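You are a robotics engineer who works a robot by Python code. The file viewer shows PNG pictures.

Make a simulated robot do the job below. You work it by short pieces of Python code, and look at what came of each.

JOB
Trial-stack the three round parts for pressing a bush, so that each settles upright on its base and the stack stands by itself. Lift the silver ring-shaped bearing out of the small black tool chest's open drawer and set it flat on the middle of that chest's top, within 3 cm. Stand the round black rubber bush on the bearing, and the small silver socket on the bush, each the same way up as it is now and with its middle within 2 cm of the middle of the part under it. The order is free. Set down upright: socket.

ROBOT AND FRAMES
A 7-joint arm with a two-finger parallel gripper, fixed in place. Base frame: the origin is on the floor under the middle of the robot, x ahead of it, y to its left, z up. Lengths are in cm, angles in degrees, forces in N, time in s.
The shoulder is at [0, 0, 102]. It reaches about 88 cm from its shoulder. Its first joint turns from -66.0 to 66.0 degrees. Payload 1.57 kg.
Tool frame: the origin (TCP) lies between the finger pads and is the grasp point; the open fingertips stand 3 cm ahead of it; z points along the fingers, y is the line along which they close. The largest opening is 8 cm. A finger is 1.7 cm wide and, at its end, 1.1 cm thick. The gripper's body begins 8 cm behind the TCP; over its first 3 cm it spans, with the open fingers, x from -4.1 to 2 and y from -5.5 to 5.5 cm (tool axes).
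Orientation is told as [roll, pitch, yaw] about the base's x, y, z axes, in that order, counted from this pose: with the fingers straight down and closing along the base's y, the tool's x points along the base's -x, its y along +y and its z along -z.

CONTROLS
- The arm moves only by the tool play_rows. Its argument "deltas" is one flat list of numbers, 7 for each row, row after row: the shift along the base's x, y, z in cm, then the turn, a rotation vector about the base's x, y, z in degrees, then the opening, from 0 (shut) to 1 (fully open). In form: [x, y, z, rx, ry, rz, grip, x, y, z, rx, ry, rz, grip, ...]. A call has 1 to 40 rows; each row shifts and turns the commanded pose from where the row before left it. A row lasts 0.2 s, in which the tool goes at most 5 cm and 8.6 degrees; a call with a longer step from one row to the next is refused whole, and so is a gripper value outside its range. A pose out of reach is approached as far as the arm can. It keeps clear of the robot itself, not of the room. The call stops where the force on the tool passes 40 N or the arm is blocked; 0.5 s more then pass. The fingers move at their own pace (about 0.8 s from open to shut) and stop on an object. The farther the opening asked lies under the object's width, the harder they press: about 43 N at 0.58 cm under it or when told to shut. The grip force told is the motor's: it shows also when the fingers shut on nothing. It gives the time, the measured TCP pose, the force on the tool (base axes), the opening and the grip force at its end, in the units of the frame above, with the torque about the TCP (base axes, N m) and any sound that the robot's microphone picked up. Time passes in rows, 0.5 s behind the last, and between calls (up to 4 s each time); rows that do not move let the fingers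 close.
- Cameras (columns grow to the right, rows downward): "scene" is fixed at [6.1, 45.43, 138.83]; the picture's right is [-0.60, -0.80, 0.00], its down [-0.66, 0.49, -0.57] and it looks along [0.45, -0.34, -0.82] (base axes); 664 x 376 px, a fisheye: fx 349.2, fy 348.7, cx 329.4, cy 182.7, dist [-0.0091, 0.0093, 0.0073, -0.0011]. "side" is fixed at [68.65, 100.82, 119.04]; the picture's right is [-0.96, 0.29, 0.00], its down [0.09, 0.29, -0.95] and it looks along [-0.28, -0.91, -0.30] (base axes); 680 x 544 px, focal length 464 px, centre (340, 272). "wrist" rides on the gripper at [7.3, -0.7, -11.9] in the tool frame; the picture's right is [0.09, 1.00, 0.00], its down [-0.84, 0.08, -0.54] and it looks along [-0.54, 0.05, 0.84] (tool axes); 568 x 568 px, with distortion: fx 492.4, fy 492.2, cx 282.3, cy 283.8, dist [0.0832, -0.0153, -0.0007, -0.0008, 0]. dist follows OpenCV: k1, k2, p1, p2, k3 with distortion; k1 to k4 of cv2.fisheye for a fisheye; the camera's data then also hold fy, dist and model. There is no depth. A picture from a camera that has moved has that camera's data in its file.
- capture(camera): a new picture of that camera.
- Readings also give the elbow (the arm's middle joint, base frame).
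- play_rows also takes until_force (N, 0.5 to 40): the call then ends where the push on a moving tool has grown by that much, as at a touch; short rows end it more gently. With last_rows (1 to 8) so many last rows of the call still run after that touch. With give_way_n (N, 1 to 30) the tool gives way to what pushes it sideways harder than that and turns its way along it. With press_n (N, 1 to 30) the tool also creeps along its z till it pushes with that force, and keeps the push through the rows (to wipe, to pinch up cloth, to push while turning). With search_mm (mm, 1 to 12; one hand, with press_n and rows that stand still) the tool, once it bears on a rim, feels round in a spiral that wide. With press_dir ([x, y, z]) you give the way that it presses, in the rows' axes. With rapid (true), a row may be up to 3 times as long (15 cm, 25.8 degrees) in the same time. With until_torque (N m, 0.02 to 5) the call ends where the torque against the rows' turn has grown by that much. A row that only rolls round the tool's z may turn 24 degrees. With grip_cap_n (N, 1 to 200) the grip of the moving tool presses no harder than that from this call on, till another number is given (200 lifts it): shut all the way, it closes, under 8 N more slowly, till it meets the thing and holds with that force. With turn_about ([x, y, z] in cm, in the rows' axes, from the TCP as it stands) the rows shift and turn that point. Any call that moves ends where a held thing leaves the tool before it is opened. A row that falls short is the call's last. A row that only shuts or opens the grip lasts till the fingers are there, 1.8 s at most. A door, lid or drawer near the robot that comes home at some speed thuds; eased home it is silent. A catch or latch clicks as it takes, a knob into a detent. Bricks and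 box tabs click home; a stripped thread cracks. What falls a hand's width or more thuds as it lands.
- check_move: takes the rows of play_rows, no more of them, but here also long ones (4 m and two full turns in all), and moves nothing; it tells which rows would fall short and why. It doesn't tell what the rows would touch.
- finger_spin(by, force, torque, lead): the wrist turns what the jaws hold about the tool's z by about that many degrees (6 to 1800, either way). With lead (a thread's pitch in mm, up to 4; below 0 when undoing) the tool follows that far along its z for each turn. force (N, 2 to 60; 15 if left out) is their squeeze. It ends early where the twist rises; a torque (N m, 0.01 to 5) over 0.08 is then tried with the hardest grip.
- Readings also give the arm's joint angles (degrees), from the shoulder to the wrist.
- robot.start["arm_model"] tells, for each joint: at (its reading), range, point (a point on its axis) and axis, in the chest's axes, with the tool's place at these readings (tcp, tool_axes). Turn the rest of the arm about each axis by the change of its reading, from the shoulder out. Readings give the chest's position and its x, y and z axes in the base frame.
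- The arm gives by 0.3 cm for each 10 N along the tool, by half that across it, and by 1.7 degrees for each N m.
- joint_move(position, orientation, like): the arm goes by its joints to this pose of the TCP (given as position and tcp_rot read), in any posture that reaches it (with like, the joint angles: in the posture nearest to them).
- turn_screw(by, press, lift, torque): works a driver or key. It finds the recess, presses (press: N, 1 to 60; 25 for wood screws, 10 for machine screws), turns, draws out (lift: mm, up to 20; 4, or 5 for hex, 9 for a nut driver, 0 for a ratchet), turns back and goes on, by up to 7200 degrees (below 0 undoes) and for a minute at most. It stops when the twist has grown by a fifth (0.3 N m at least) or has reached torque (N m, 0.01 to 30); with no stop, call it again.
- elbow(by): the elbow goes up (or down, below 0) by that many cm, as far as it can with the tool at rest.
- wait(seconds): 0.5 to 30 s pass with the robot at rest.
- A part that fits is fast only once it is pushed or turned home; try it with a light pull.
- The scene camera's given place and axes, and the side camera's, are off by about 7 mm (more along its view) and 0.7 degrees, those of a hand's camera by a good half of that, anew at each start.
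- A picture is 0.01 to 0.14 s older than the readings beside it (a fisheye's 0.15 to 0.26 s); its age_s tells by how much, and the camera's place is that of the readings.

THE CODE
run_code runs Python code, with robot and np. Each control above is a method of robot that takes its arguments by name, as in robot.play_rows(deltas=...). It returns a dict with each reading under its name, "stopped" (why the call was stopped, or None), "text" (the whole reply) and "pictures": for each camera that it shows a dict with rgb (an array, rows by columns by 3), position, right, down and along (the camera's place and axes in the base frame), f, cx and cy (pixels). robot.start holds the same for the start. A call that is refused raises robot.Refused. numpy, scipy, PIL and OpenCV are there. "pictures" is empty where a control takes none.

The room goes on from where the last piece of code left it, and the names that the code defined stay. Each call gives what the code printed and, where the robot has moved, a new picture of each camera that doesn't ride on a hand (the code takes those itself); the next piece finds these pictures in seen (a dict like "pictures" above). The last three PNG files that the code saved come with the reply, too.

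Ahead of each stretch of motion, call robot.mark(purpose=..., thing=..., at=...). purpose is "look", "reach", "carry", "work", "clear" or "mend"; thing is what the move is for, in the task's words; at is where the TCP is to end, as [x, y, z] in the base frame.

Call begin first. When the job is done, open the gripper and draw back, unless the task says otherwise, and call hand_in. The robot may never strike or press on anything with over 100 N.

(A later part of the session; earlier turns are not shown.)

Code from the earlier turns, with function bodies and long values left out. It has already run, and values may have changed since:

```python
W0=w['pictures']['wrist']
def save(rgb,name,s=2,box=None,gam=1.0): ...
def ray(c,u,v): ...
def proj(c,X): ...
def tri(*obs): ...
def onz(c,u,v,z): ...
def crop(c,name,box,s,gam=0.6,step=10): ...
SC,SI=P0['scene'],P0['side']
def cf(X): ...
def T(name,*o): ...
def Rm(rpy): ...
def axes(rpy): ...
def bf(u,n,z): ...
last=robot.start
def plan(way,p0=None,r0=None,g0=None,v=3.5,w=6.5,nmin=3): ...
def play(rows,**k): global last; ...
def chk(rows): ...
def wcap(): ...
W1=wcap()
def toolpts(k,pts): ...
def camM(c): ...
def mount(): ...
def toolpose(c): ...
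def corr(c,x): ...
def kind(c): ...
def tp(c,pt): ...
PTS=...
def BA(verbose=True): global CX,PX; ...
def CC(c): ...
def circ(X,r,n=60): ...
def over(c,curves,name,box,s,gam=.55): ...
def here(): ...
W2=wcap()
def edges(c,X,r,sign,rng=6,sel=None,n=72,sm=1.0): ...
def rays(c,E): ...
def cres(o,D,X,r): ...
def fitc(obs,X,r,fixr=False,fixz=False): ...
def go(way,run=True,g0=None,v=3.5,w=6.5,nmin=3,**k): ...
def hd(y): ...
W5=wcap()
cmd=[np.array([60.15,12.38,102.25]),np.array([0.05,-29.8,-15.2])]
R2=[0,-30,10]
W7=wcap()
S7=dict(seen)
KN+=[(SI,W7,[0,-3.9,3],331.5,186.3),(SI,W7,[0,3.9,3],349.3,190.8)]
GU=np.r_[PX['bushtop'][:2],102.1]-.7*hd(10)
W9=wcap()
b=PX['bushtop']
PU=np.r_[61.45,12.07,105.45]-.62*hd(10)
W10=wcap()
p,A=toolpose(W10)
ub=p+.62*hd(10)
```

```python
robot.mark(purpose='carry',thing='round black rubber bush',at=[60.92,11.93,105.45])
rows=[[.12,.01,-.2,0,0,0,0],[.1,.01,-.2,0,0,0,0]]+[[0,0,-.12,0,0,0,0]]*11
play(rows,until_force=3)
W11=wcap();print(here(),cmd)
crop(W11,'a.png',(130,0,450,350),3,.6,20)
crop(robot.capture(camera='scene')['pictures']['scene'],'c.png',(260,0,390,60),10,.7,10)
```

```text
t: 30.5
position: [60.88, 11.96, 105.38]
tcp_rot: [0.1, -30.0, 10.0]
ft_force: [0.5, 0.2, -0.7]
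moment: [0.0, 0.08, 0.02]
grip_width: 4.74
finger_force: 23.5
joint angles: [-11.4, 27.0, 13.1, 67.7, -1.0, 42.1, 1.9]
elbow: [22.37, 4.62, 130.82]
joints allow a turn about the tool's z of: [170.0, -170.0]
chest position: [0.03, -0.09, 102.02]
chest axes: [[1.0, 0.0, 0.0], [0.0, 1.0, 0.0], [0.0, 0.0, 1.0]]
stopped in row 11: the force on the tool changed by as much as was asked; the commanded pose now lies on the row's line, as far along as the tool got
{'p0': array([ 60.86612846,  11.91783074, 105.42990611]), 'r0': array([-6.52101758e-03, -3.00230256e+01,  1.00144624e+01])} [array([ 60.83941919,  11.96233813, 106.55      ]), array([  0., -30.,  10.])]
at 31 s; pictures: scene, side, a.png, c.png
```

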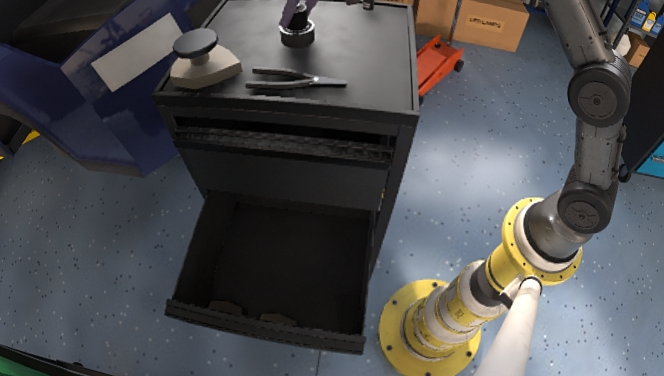

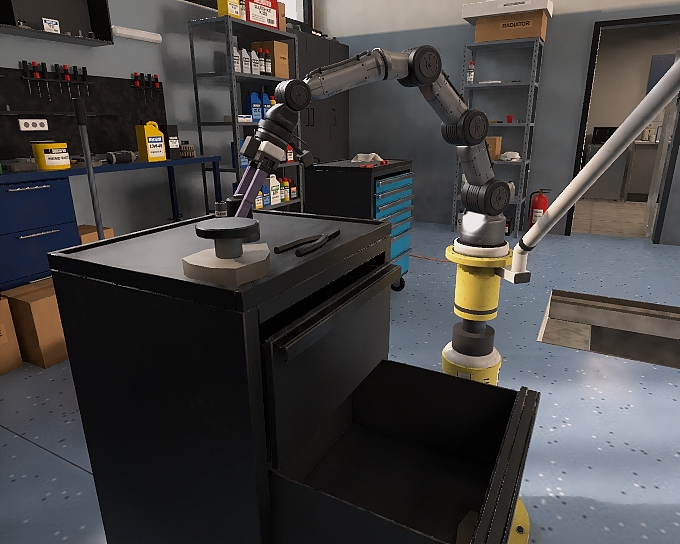

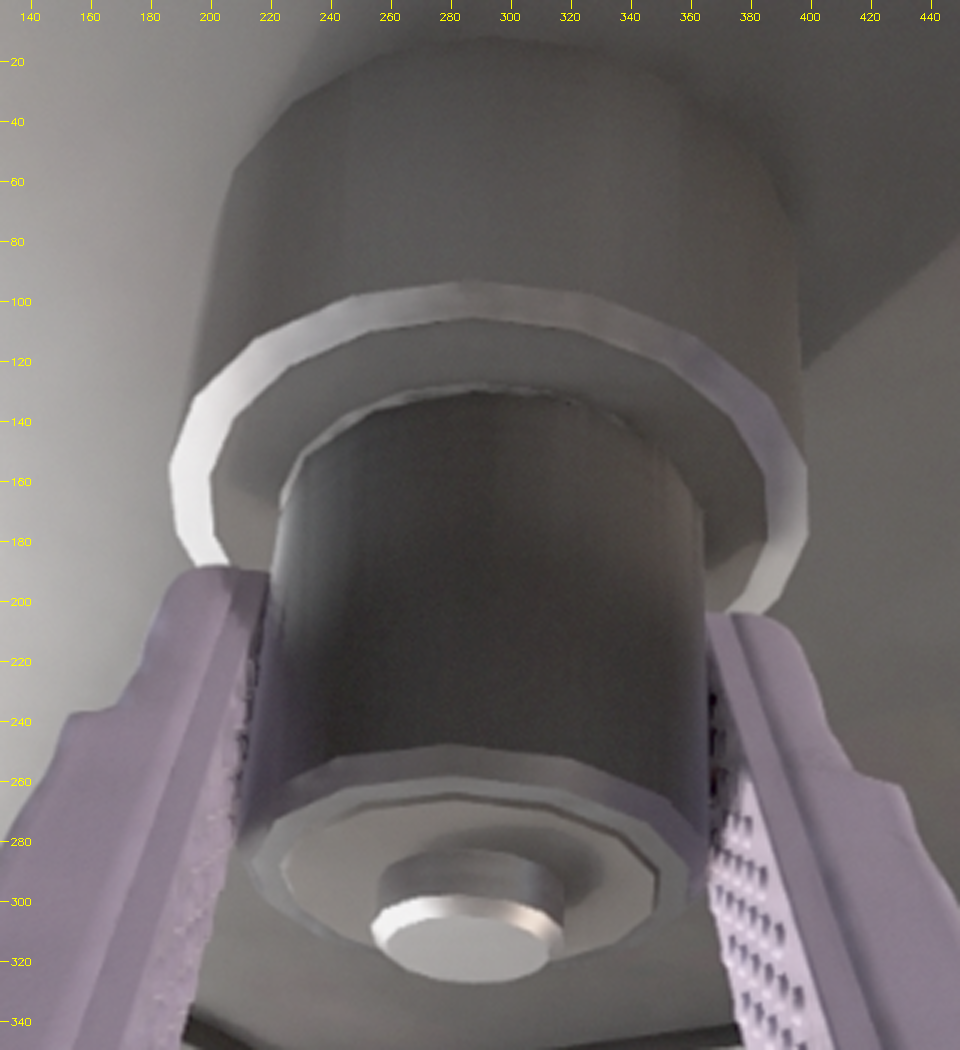

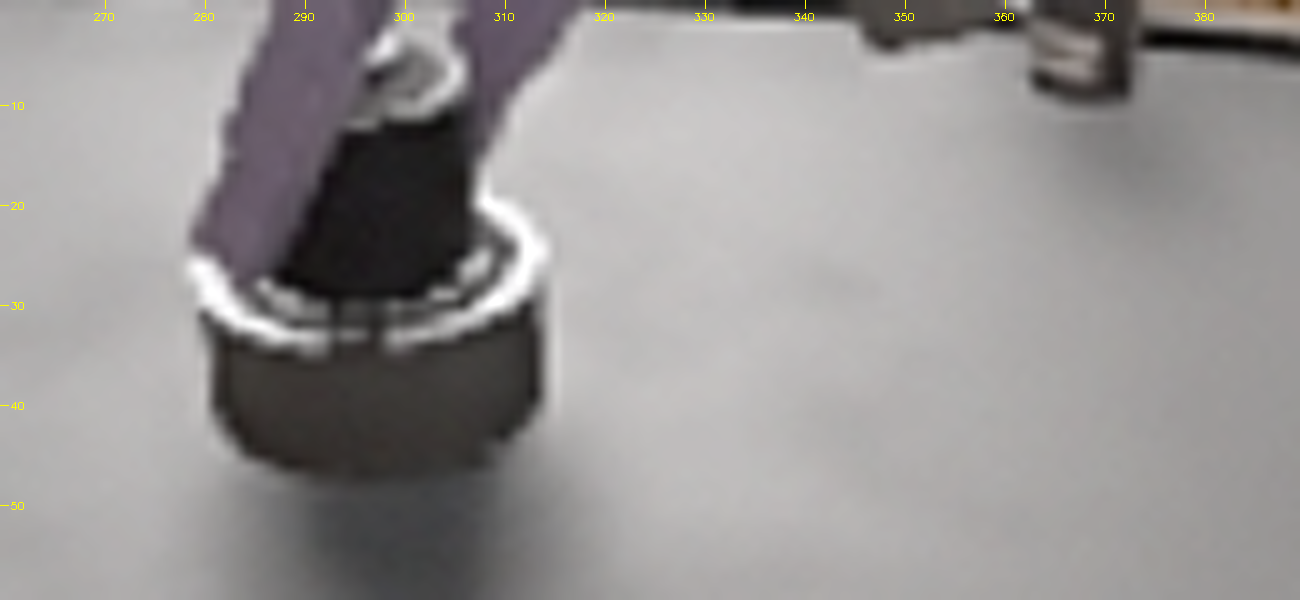

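```python
cmd=[np.array([61.06,11.98,105.42]),np.array([0,-30,10.])]
SK,e=tri((CC(SC),367.5,6.5),(CC(SI),221,215));print(SK,e,cf(SK))
robot.mark(purpose='clear',thing='round black rubber bush',at=[57.5,11.3,111.5])
play([[0,0,-.05,0,0,0,0],[0,0,0,0,0,0,.8]]);cmd[0][2]-=.05
W12=wcap()
R3=[0,-30,-10]
GS=np.r_[SK[:2],102.1]-1.0*hd(-10)
robot.mark(purpose='reach',thing='small silver socket',at=GS.tolist())
if last['grip_width']>6:
    go([(np.array([58,11.45,110.8]),R2,.8),(np.array([56.3,3,113]),[0,-30,3],.7),(GS-7*axes(R3)[:,2],R3,.62)],g0=.8,v=2.6)
W13=wcap();print(here(),cmd)
crop(W13,'a.png',(0,0,568,568),2,.7,20)
crop(robot.capture(camera='side')['pictures']['side'],'b.png',(190,150,290,250),8,.7,10)
crop(robot.capture(camera='scene')['pictures']['scene'],'c.png',(260,0,390,60),10,.7,10)
```

```text
[63.88 -9.92 98.83] [0.28, 0.28] [ 10.79 -37.66  98.83]
t: 31.2
position: [61.01, 11.91, 105.37]
tcp_rot: [0.1, -30.0, 10.0]
ft_force: [0.5, -0.7, 0.4]
moment: [0.04, -0.02, -0.01]
grip_width: 6.41
finger_force: 0.1
joint angles: [-11.3, 27.2, 13.1, 67.6, -0.9, 42.2, 1.7]
elbow: [22.37, 4.62, 130.82]
joints allow a turn about the tool's z of: [170.0, -170.0]
chest position: [0.03, -0.09, 102.02]
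chest axes: [[1.0, 0.0, 0.0], [0.0, 1.0, 0.0], [0.0, 0.0, 1.0]]
14 every row is in reach
t: 34.5
position: [59.41, -9.03, 108.38]
tcp_rot: [-0.1, -30.2, -9.6]
ft_force: [0.3, 0.1, -0.1]
moment: [0.01, 0.01, 0.01]
grip_width: 5.04
finger_force: 0.0
joint angles: [8.5, 22.6, 13.1, 69.8, -0.9, 44.4, 1.6]
elbow: [20.24, -3.06, 132.39]
joints allow a turn about the tool's z of: [170.0, -170.0]
chest position: [0.03, -0.09, 102.02]
chest axes: [[1.0, 0.0, 0.0], [0.0, 1.0, 0.0], [0.0, 0.0, 1.0]]
{'p0': array([ 59.35931227,  -9.18201579, 108.18763128]), 'r0': array([ -0.04938262, -30.07480515,  -9.67072372])} [array([ 59.44836511,  -9.1385832 , 108.16217783]), array([  0., -30., -10.])]
at 34 s; pictures: scene, side, a.png, b.png, c.png
```

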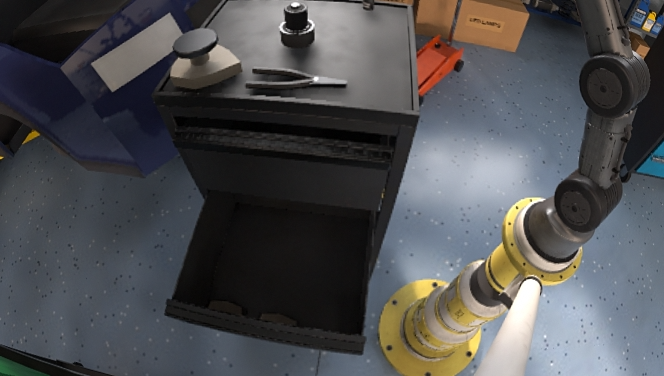

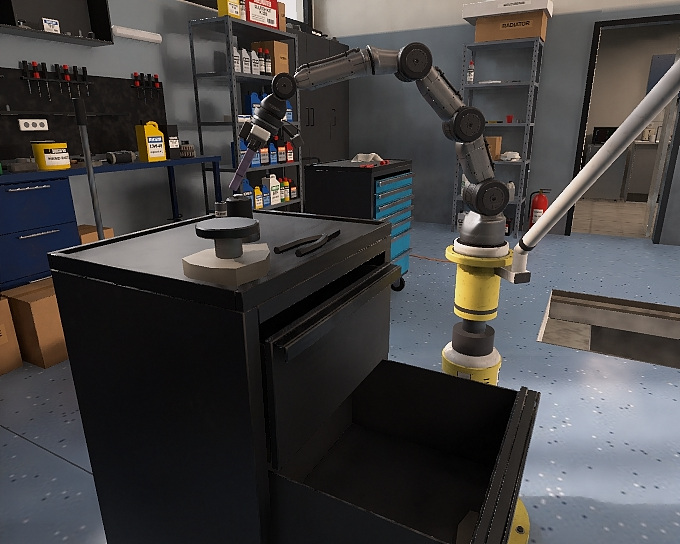

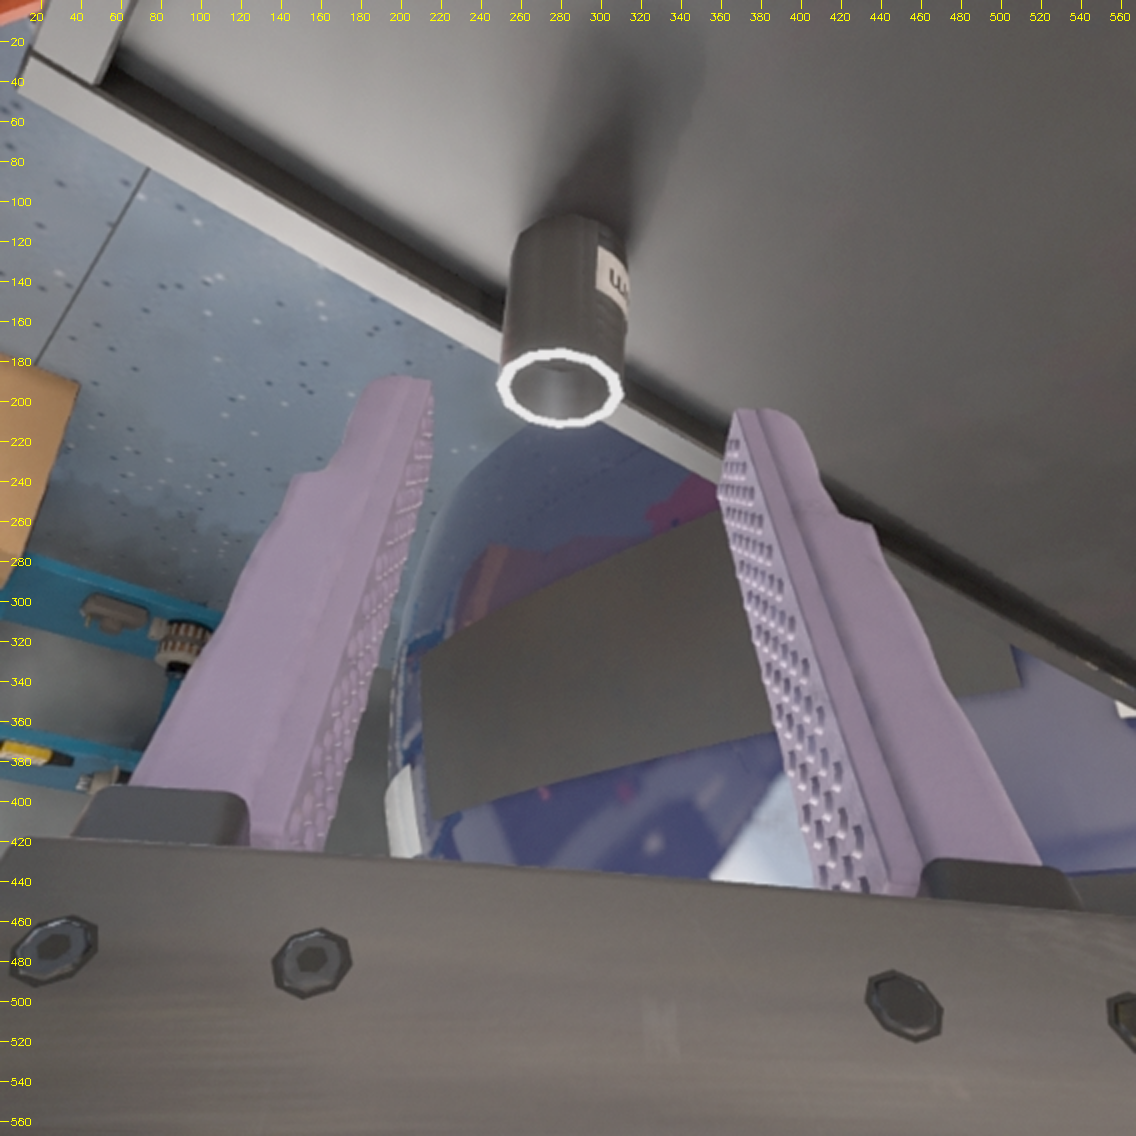

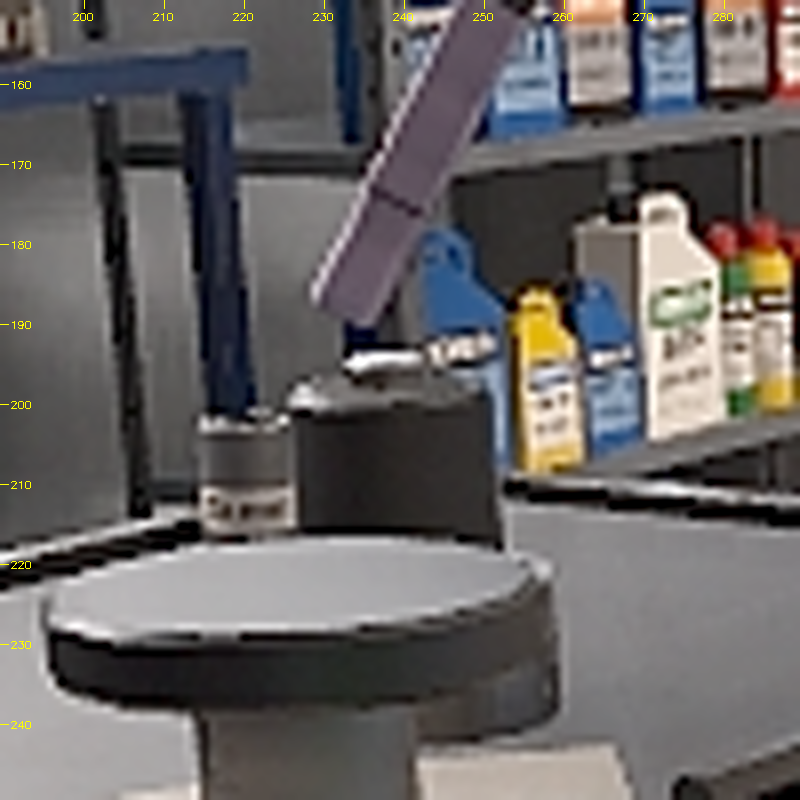

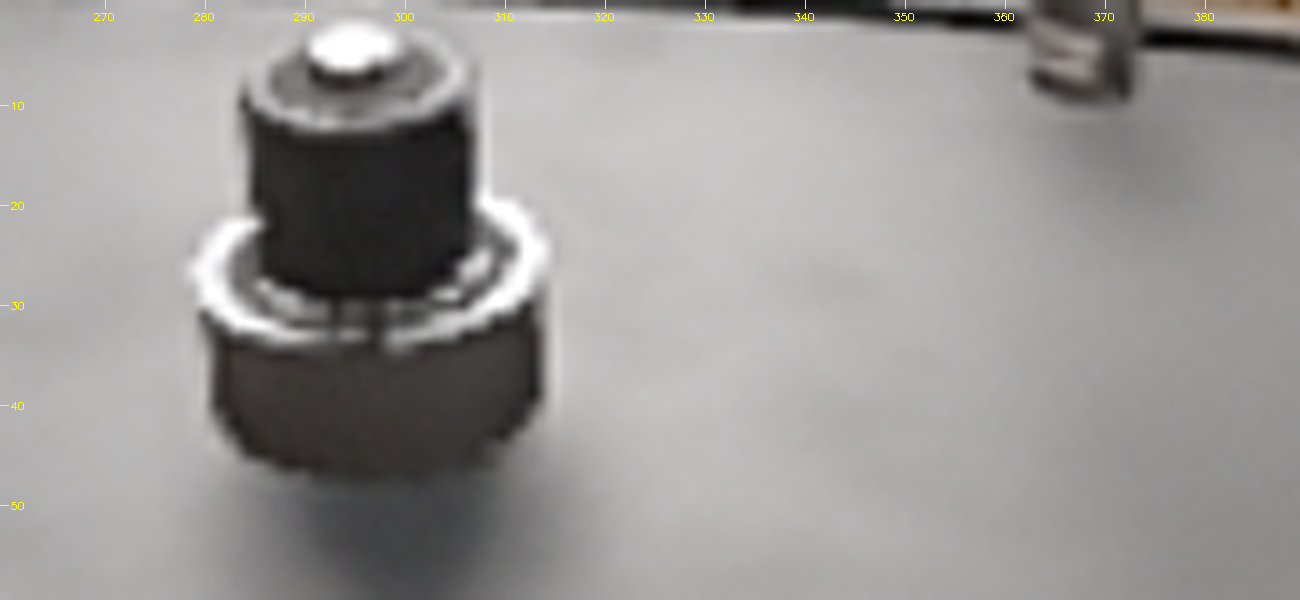

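```python
S13=dict(seen)
PTS['socktop']=[(SI,220.3,202.2),(W13,279.7,193.8)]
PTS['boss']=[(SC,295,4.3),(SI,237.6,194.2),(W12,287,316.3)]
PTS['BR'].append((W13,8,44))
KN+=[(SI,W13,[0,3,3],232.5,189.3)]
BA(False);print(CX.round(2),{k:PX[k].round(2) for k in ['socktop','boss','bear2','BR']})
s=PX['socktop']
over(W13,[circ(s,1.35),circ(np.r_[s[:2],98.25],1.35)],'a.png',(220,80,350,230),7,.6)
```

```text
[[ 0.47  0.31 -0.2  -0.4  -0.29  0.1 ]
 [ 0.33  0.34 -0.36  0.03 -0.2   0.17]
 [-0.15  0.31 -0.45 -0.07 -0.17 -0.21]] {'socktop': array([ 64.02, -10.28, 102.06]), 'boss': array([ 61.68,  12.09, 106.8 ]), 'bear2': array([ 61.58,  12.18, 101.57]), 'BR': array([ 58.8 , -20.22,  99.04])}
at 34 s; pictures: a.png
```

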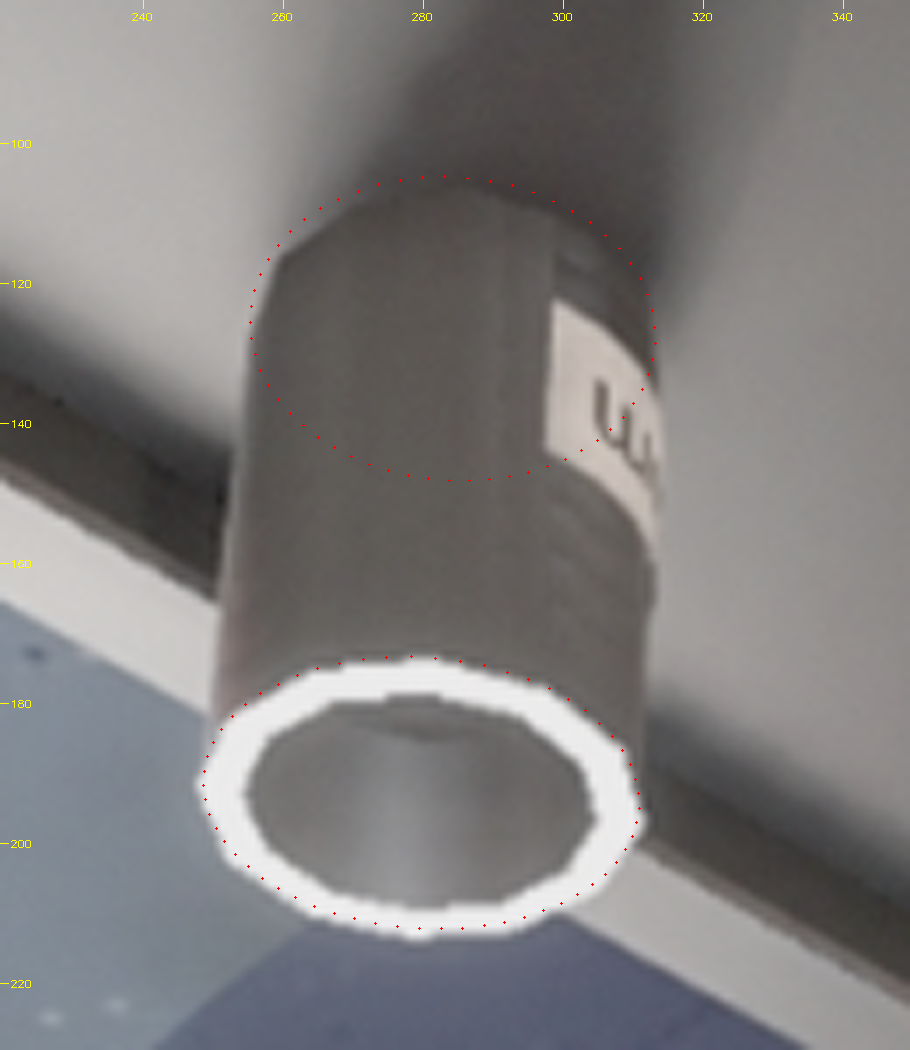

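```python
GS=np.r_[PX['socktop'][:2],102.15]-.95*hd(-10)+[.05,0,0]
robot.mark(purpose='reach',thing='small silver socket',at=GS.tolist())
go([(GS,R3,.54)],g0=.62,v=1.5)
W14=wcap();print(here())
if last['stopped'] is None: play([[0,0,0,0,0,0,0]],grip_cap_n=16)
W15=wcap();print(here(),cmd)
over(W14,[circ(s,1.37),circ(np.r_[s[:2],98.25],1.37)],'a.png',(180,100,400,330),4,.6)
over(W15,[circ(s,1.37),circ(np.r_[s[:2],98.25],1.37)],'b.png',(180,100,400,330),4,.6)
crop(robot.capture(camera='side')['pictures']['side'],'c.png',(190,150,290,250),8,.7,10)
```

```text
7 every row is in reach
t: 36.3
position: [62.84, -10.02, 102.2]
tcp_rot: [-0.3, -30.4, -9.9]
ft_force: [-0.1, -0.8, 0.2]
moment: [0.03, 0.0, -0.01]
grip_width: 4.33
finger_force: 0.1
joint angles: [8.7, 30.2, 14.9, 65.9, -1.6, 38.7, 2.3]
elbow: [24.15, -3.72, 129.04]
joints allow a turn about the tool's z of: [170.0, -170.0]
chest position: [0.03, -0.09, 102.02]
chest axes: [[1.0, 0.0, 0.0], [0.0, 1.0, 0.0], [0.0, 0.0, 1.0]]
{'p0': array([ 62.88408979, -10.08612873, 102.19794044]), 'r0': array([ -0.35811849, -30.37089032,  -9.9396743 ])}
t: 38.2
position: [62.84, -10.02, 102.18]
tcp_rot: [-0.3, -30.4, -9.9]
ft_force: [-0.6, 0.8, -0.4]
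mean force: [0.04, -0.01, -0.08]
moment: [0.03, 0.0, -0.03]
grip_width: 2.75
finger_force: 13.2
joint angles: [8.7, 30.2, 14.9, 66.0, -1.6, 38.7, 2.3]
elbow: [24.15, -3.72, 129.04]
joints allow a turn about the tool's z of: [170.0, -170.0]
chest position: [0.03, -0.09, 102.02]
chest axes: [[1.0, 0.0, 0.0], [0.0, 1.0, 0.0], [0.0, 0.0, 1.0]]
{'p0': array([ 62.88157912, -10.09145022, 102.17726398]), 'r0': array([ -0.34628877, -30.36833436,  -9.94256892])} [array([ 63.13181385, -10.11489605, 102.15      ]), array([  0., -30., -10.])]
at 38 s; pictures: scene, side, a.png, b.png, c.png
```

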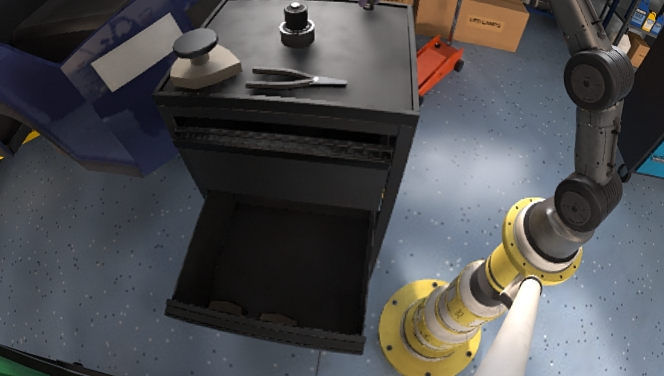

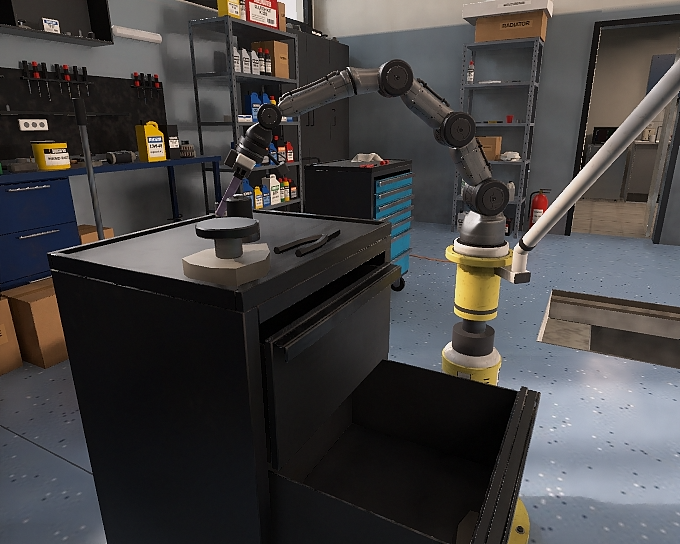

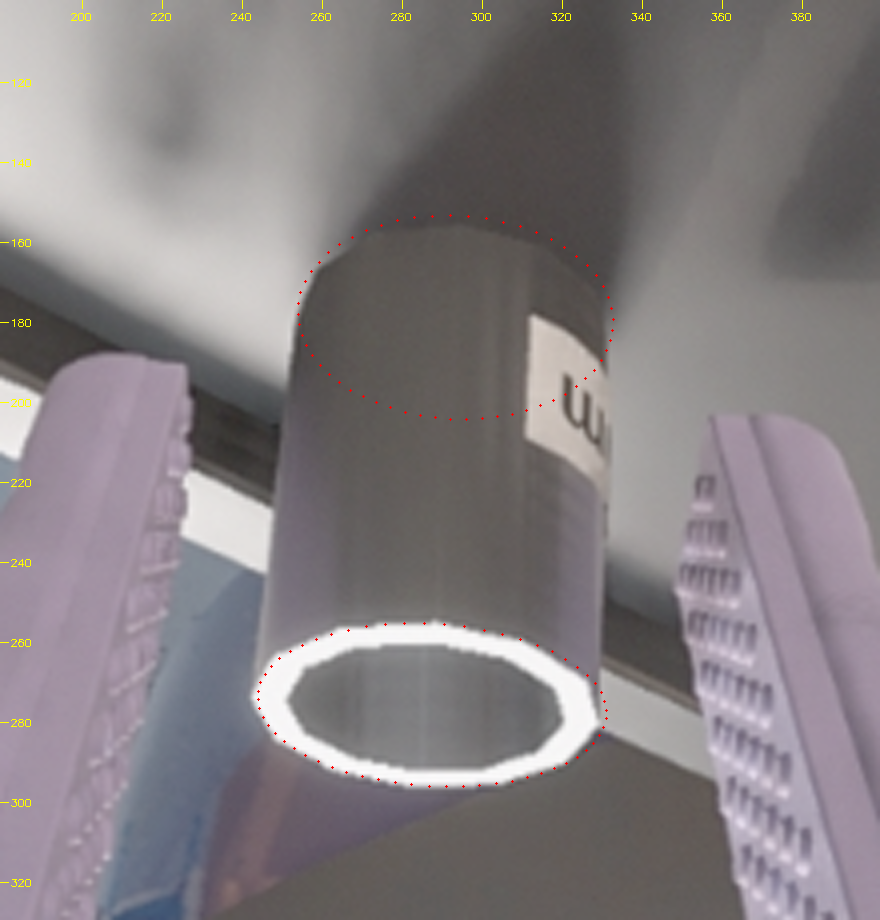

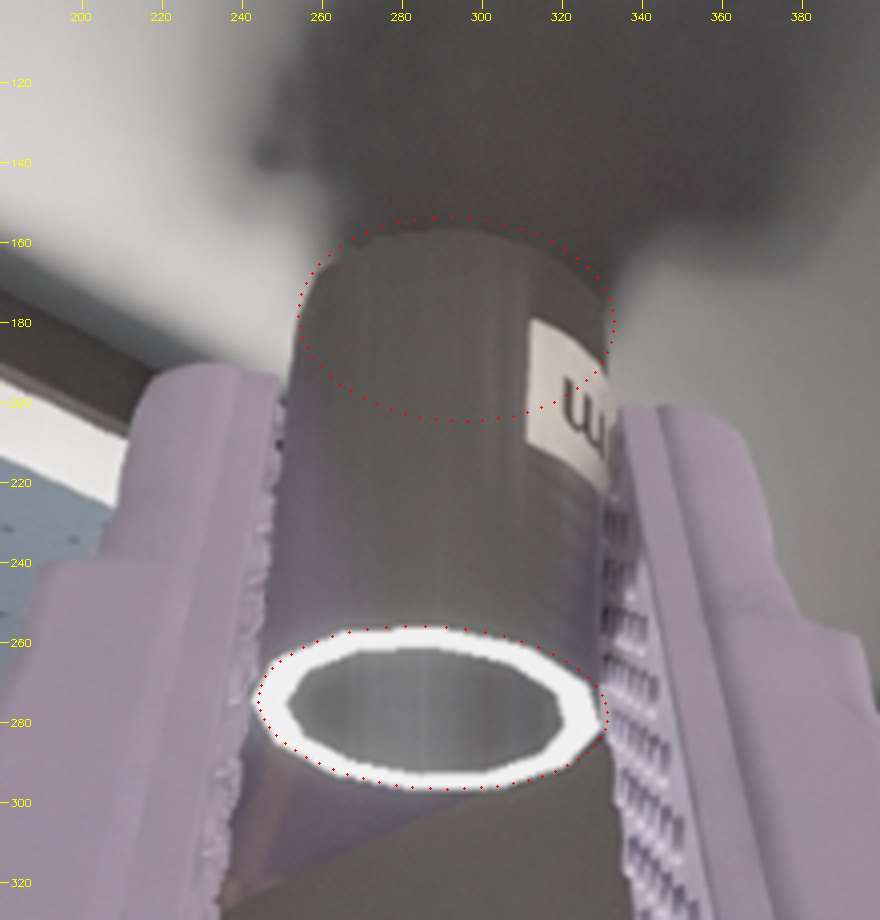

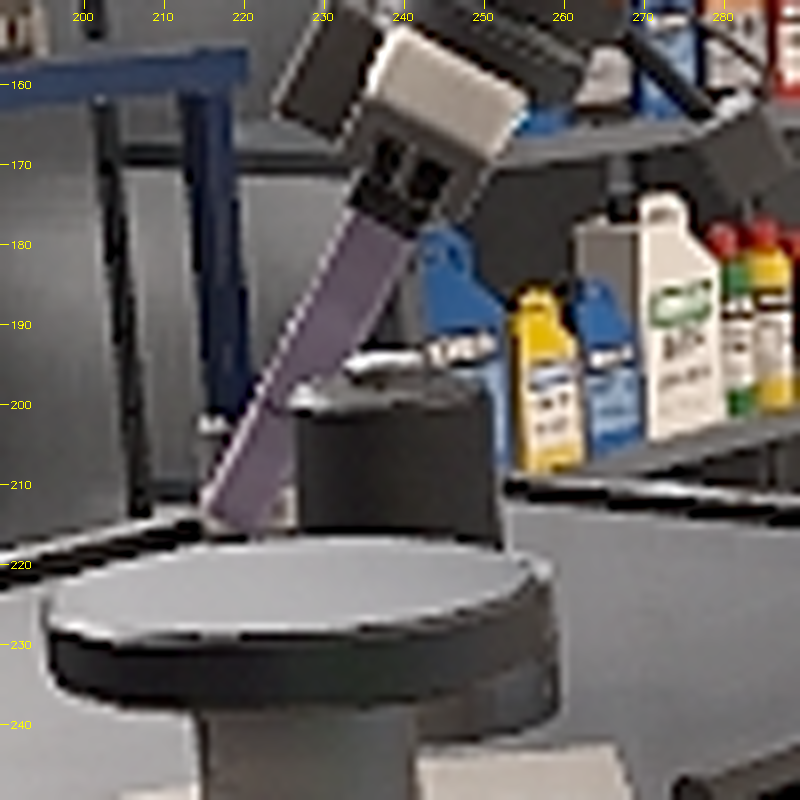

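```python
p,A=toolpose(W15);sTop=A.T@(s-p);sBot=A.T@(np.r_[s[:2],98.28]-p);print(sTop,sBot)
R4=[0,-30.3,10]
PS=np.array([61.65,12.07,106.8])-axes(R4)@(sBot*[1,0,1])
robot.mark(purpose='carry',thing='small silver socket',at=PS.tolist())
go([(GS+[-.15,.25,4],R3,0),(np.array([62,-3,112.5]),[0,-30.2,-3],0),(PS+[.4,-3,3.4],[0,-30.3,8],0),(PS+[.1,0,1.2],R4,0)],v=2.5)
W16=wcap();print(here(),cmd)
S16={k:robot.capture(camera=k)['pictures'][k] for k in ('side','scene')}
over(W16,[circ(tp(W16,sTop),1.37),circ(tp(W16,sBot),1.37),circ(PX['boss'],.78),circ(PX['boss']-[0,0,.65],1.85)],'a.png',(180,30,400,330),4,.6)
crop(S16['side'],'b.png',(200,150,280,230),10,.7,10)
crop(S16['scene'],'c.png',(260,0,340,60),10,.7,10)
```

```text
[-0.93353832  0.01466086  0.68397068] [0.9769767  0.03436693 3.94443244]
14 every row is in reach
t: 41.5
position: [60.48, 12.0, 112.03]
tcp_rot: [0.0, -30.3, 10.2]
ft_force: [0.0, 0.1, -0.9]
moment: [0.0, 0.04, -0.01]
grip_width: 2.75
finger_force: 13.0
joint angles: [-11.4, 26.3, 9.2, 61.7, -0.8, 52.4, 1.6]
elbow: [20.74, 4.21, 132.06]
joints allow a turn about the tool's z of: [170.0, -170.0]
chest position: [0.03, -0.09, 102.02]
chest axes: [[1.0, 0.0, 0.0], [0.0, 1.0, 0.0], [0.0, 0.0, 1.0]]
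{'p0': array([ 60.48515987,  11.97245181, 112.01484292]), 'r0': array([ 2.44293085e-03, -3.02469340e+01,  1.01829110e+01])} [array([ 60.62086099,  11.87090233, 111.89851715]), array([  0. , -30.3,  10. ])]
at 42 s; pictures: scene, side, a.png, b.png, c.png
```

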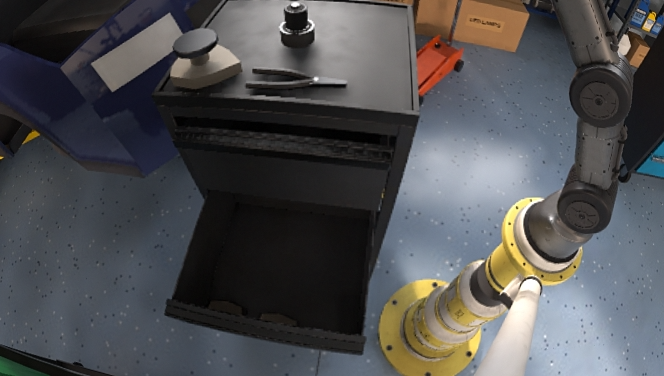

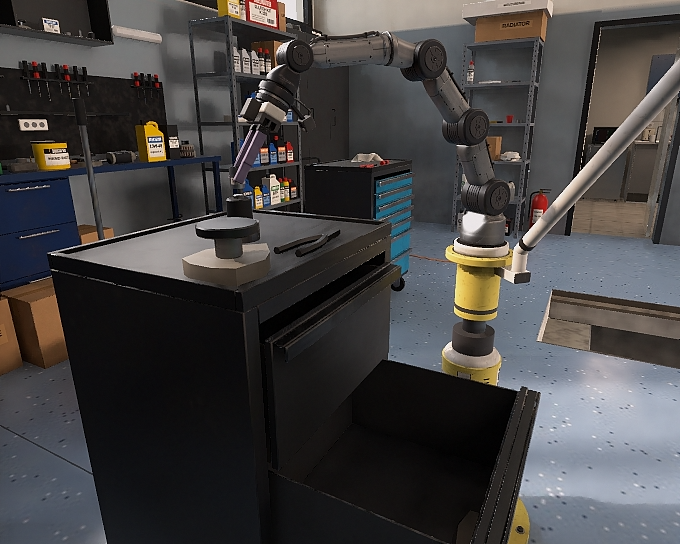

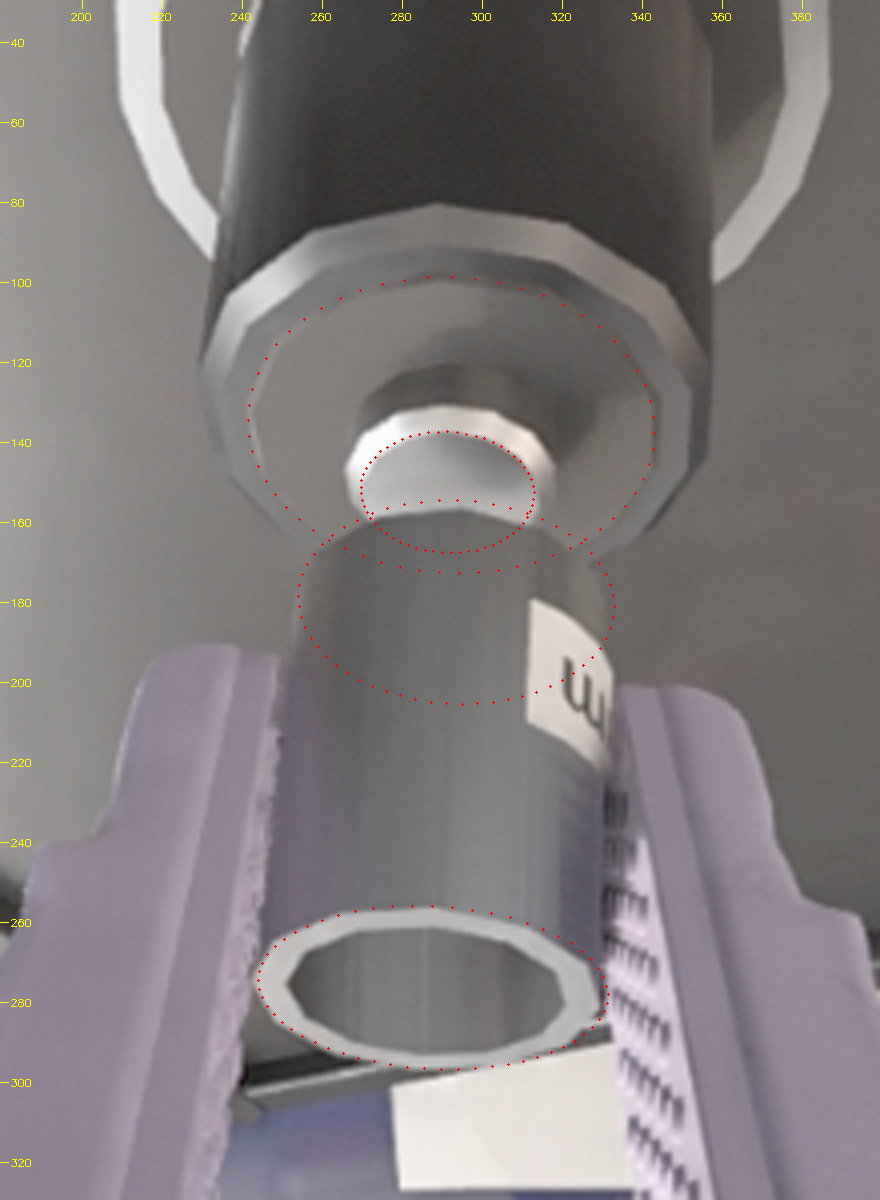

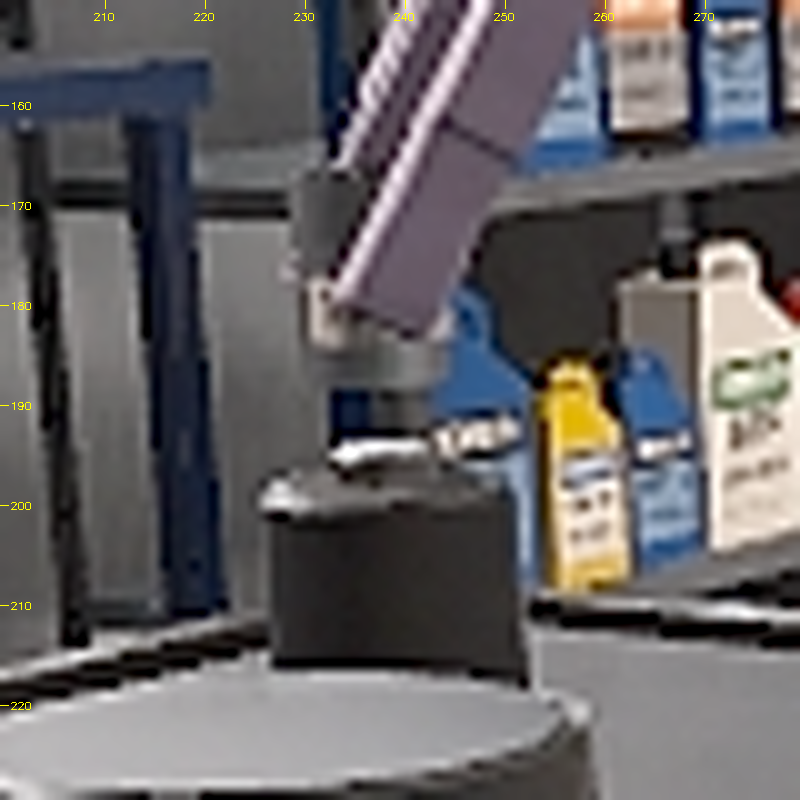

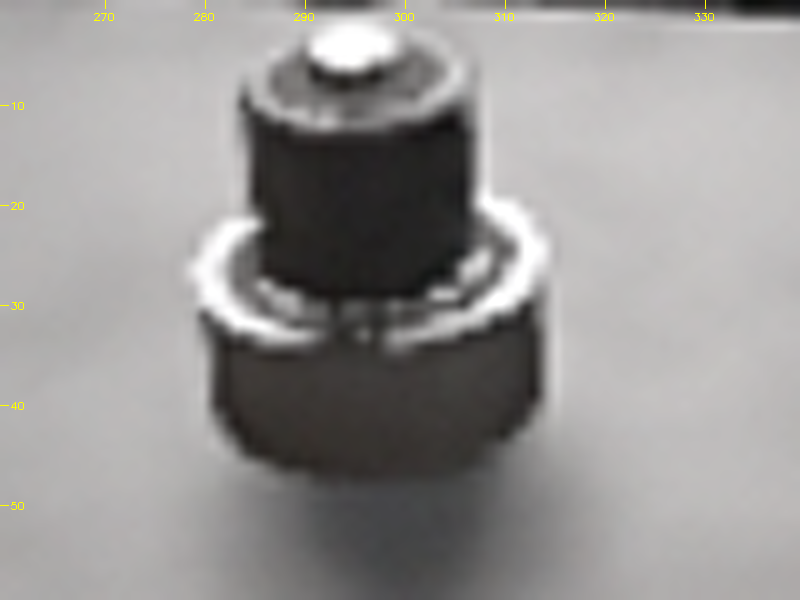

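```python
print(tp(W16,sBot),PX['boss'])
robot.mark(purpose='carry',thing='small silver socket',at=PS.tolist())
rows=[[0,-.04,-.3,0,0,0,0],[0,-.02,-.3,0,0,0,0],[0,0,-.2,0,0,0,0]]+[[0,0,-.1,0,0,0,0]]*13
play(rows,until_force=2.5)
W17=wcap();print(here(),tp(W17,sBot))
S17={k:robot.capture(camera=k)['pictures'][k] for k in ('side','scene')}
over(W17,[circ(tp(W17,sTop),1.37),circ(tp(W17,sBot),1.37),circ(PX['boss'],.78),circ(PX['boss']-[0,0,.65],1.85)],'a.png',(180,30,400,330),4,.6)
crop(S17['side'],'b.png',(200,150,280,230),10,.7,10)
crop(S17['scene'],'c.png',(260,0,340,60),10,.7,10)
```

```text
[ 61.60399697  12.20850569 108.1152668 ] [ 61.67895515  12.0923818  106.79920498]
t: 45.1
position: [60.56, 11.83, 110.15]
tcp_rot: [-0.2, -30.4, 10.2]
ft_force: [0.3, -0.9, 0.4]
moment: [-0.01, -0.01, 0.0]
grip_width: 2.75
finger_force: 12.5
joint angles: [-11.2, 25.9, 11.0, 63.9, -1.0, 48.9, 1.5]
elbow: [21.11, 4.36, 131.76]
joints allow a turn about the tool's z of: [170.0, -170.0]
chest position: [0.03, -0.09, 102.02]
chest axes: [[1.0, 0.0, 0.0], [0.0, 1.0, 0.0], [0.0, 0.0, 1.0]]
stopped in row 15: the force on the tool changed by as much as was asked; the commanded pose now lies on the row's line, as far along as the tool got
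{'p0': array([ 60.6920124 ,  11.76644208, 110.11649684]), 'r0': array([ -0.20493472, -30.35240554,  10.32522188])} [ 61.81992822  11.99252389 106.21894572]
at 45 s; pictures: scene, side, a.png, b.png, c.png
```

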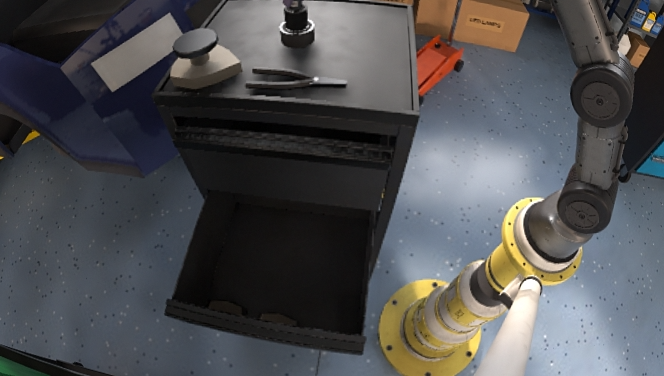

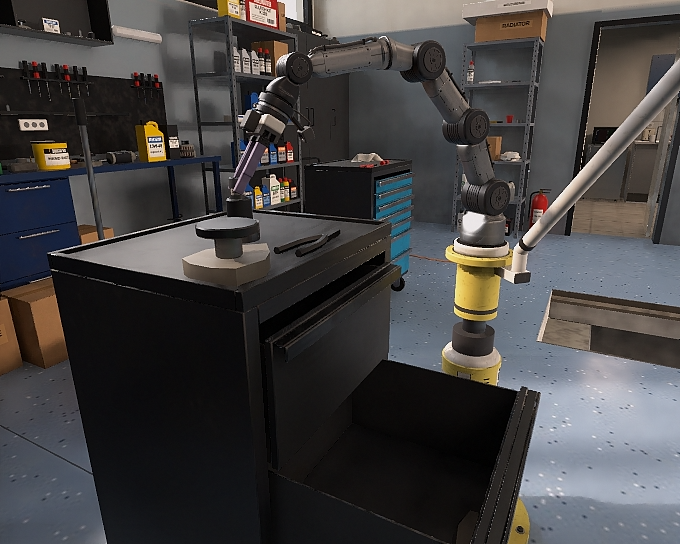

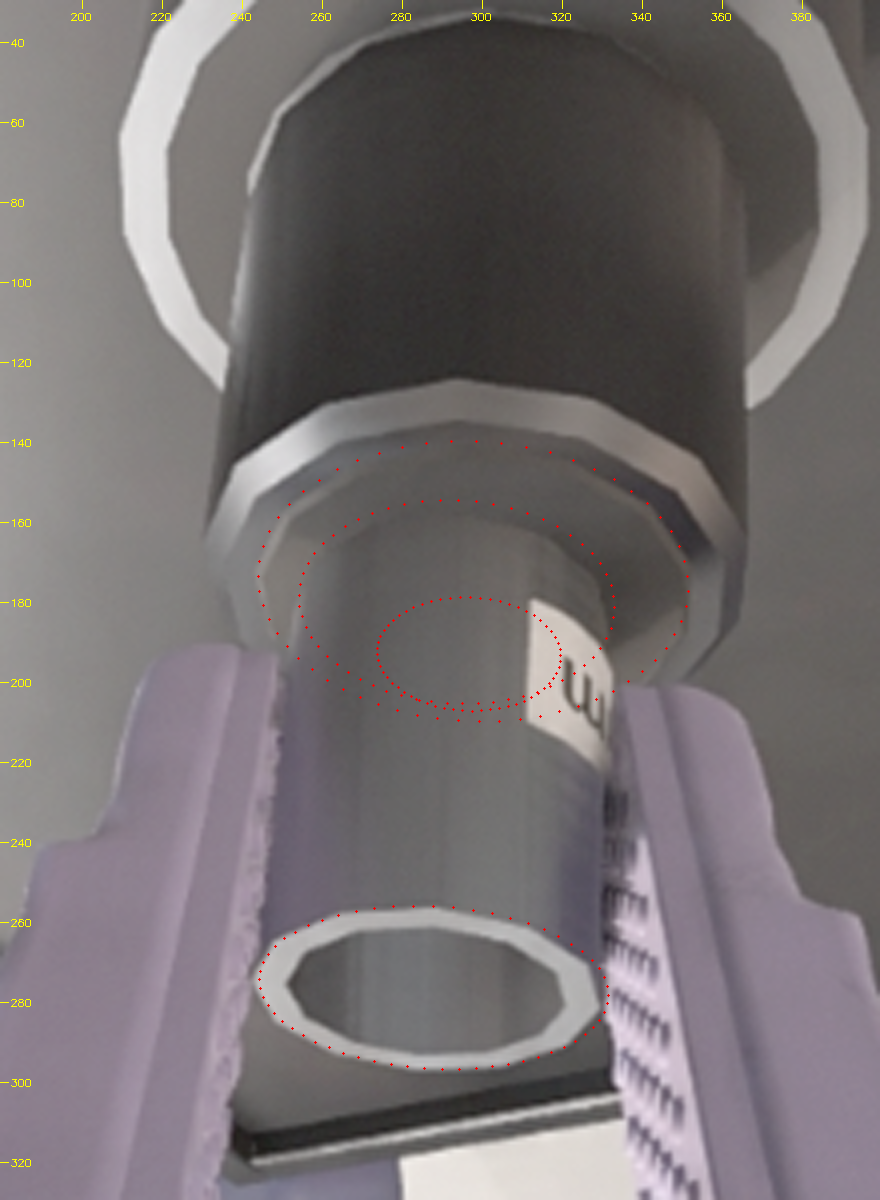

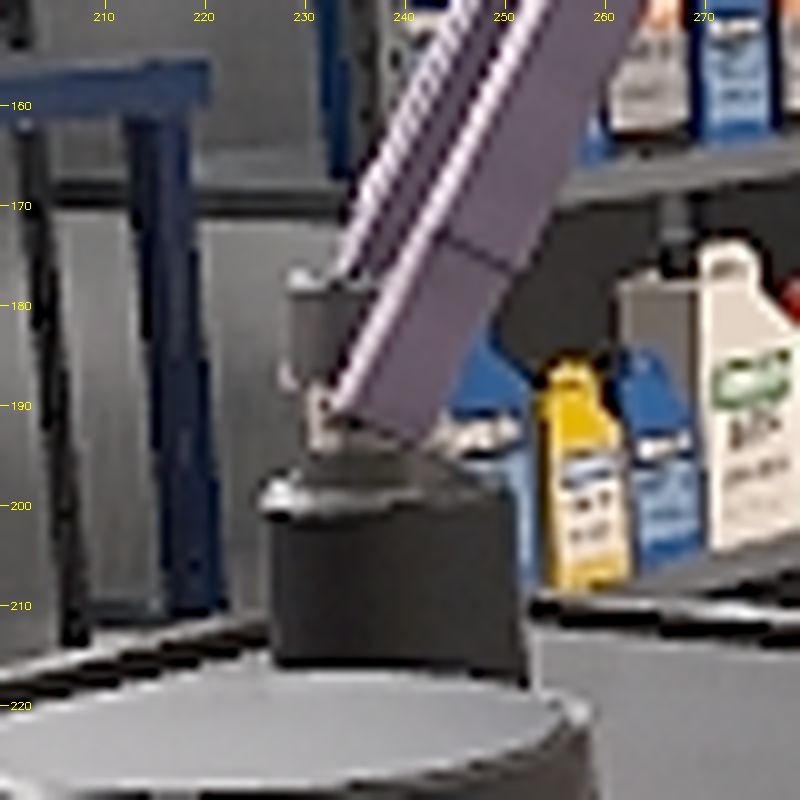

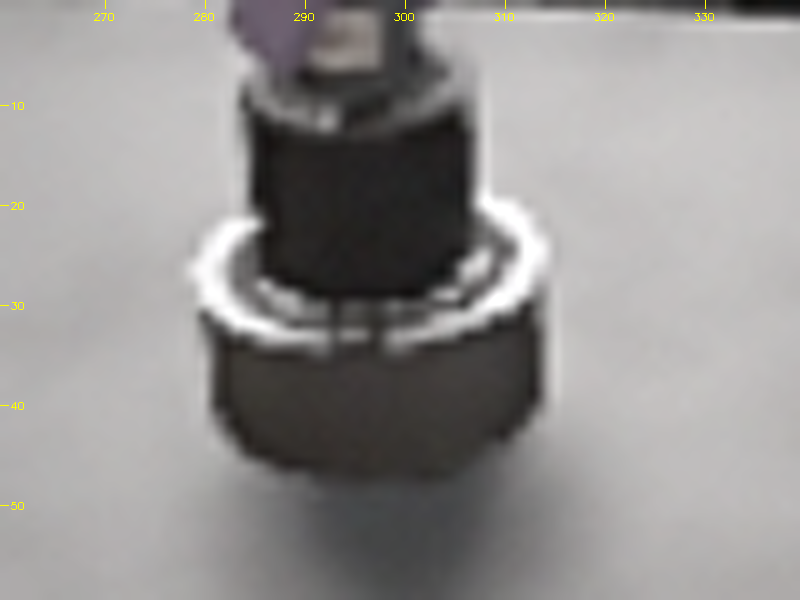

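```python
cmd=[np.array([60.62,11.81,110.15]),np.array(R4,float)]
END=np.array([51,10.1,121.])
robot.mark(purpose='clear',thing='small silver socket',at=END.tolist())
play([[0,0,0,0,0,0,.7]])
W18=wcap()
if last['grip_width']>5:
    go([(cmd[0]-5*axes(R4)[:,2],R4,.85),(END,R4,1)],g0=.7,v=2.3)
W19=wcap()
S19={k:robot.capture(camera=k)['pictures'][k] for k in ('side','scene')}
crop(W18,'a.png',(130,0,450,350),2,.6,20)
crop(W19,'b.png',(130,0,450,350),3,.6,20)
crop(S19['side'],'c.png',(190,150,290,250),8,.7,10)
```

```text
t: 45.6
position: [60.56, 11.84, 110.13]
tcp_rot: [-0.2, -30.4, 10.2]
ft_force: [0.3, 0.2, -0.3]
mean force: [0.16, -0.47, 0.06]
moment: [0.01, 0.01, 0.01]
grip_width: 5.64
finger_force: 0.1
joint angles: [-11.2, 25.9, 11.0, 63.9, -1.0, 48.9, 1.5]
elbow: [21.11, 4.36, 131.76]
joints allow a turn about the tool's z of: [170.0, -170.0]
chest position: [0.03, -0.09, 102.02]
chest axes: [[1.0, 0.0, 0.0], [0.0, 1.0, 0.0], [0.0, 0.0, 1.0]]
9 every row is in reach
t: 47.9
position: [51.01, 10.2, 121.11]
tcp_rot: [-0.3, -30.7, 10.2]
ft_force: [-0.7, 0.1, -0.9]
moment: [0.0, 0.02, 0.0]
grip_width: 7.93
finger_force: 0.1
joint angles: [-11.6, 10.1, 7.8, 71.6, -1.1, 59.9, 1.7]
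elbow: [11.27, 2.38, 137.13]
joints allow a turn about the tool's z of: [170.0, -170.0]
chest position: [0.03, -0.09, 102.02]
chest axes: [[1.0, 0.0, 0.0], [0.0, 1.0, 0.0], [0.0, 0.0, 1.0]]
at 48 s; pictures: scene, side, a.png, b.png, c.png
```

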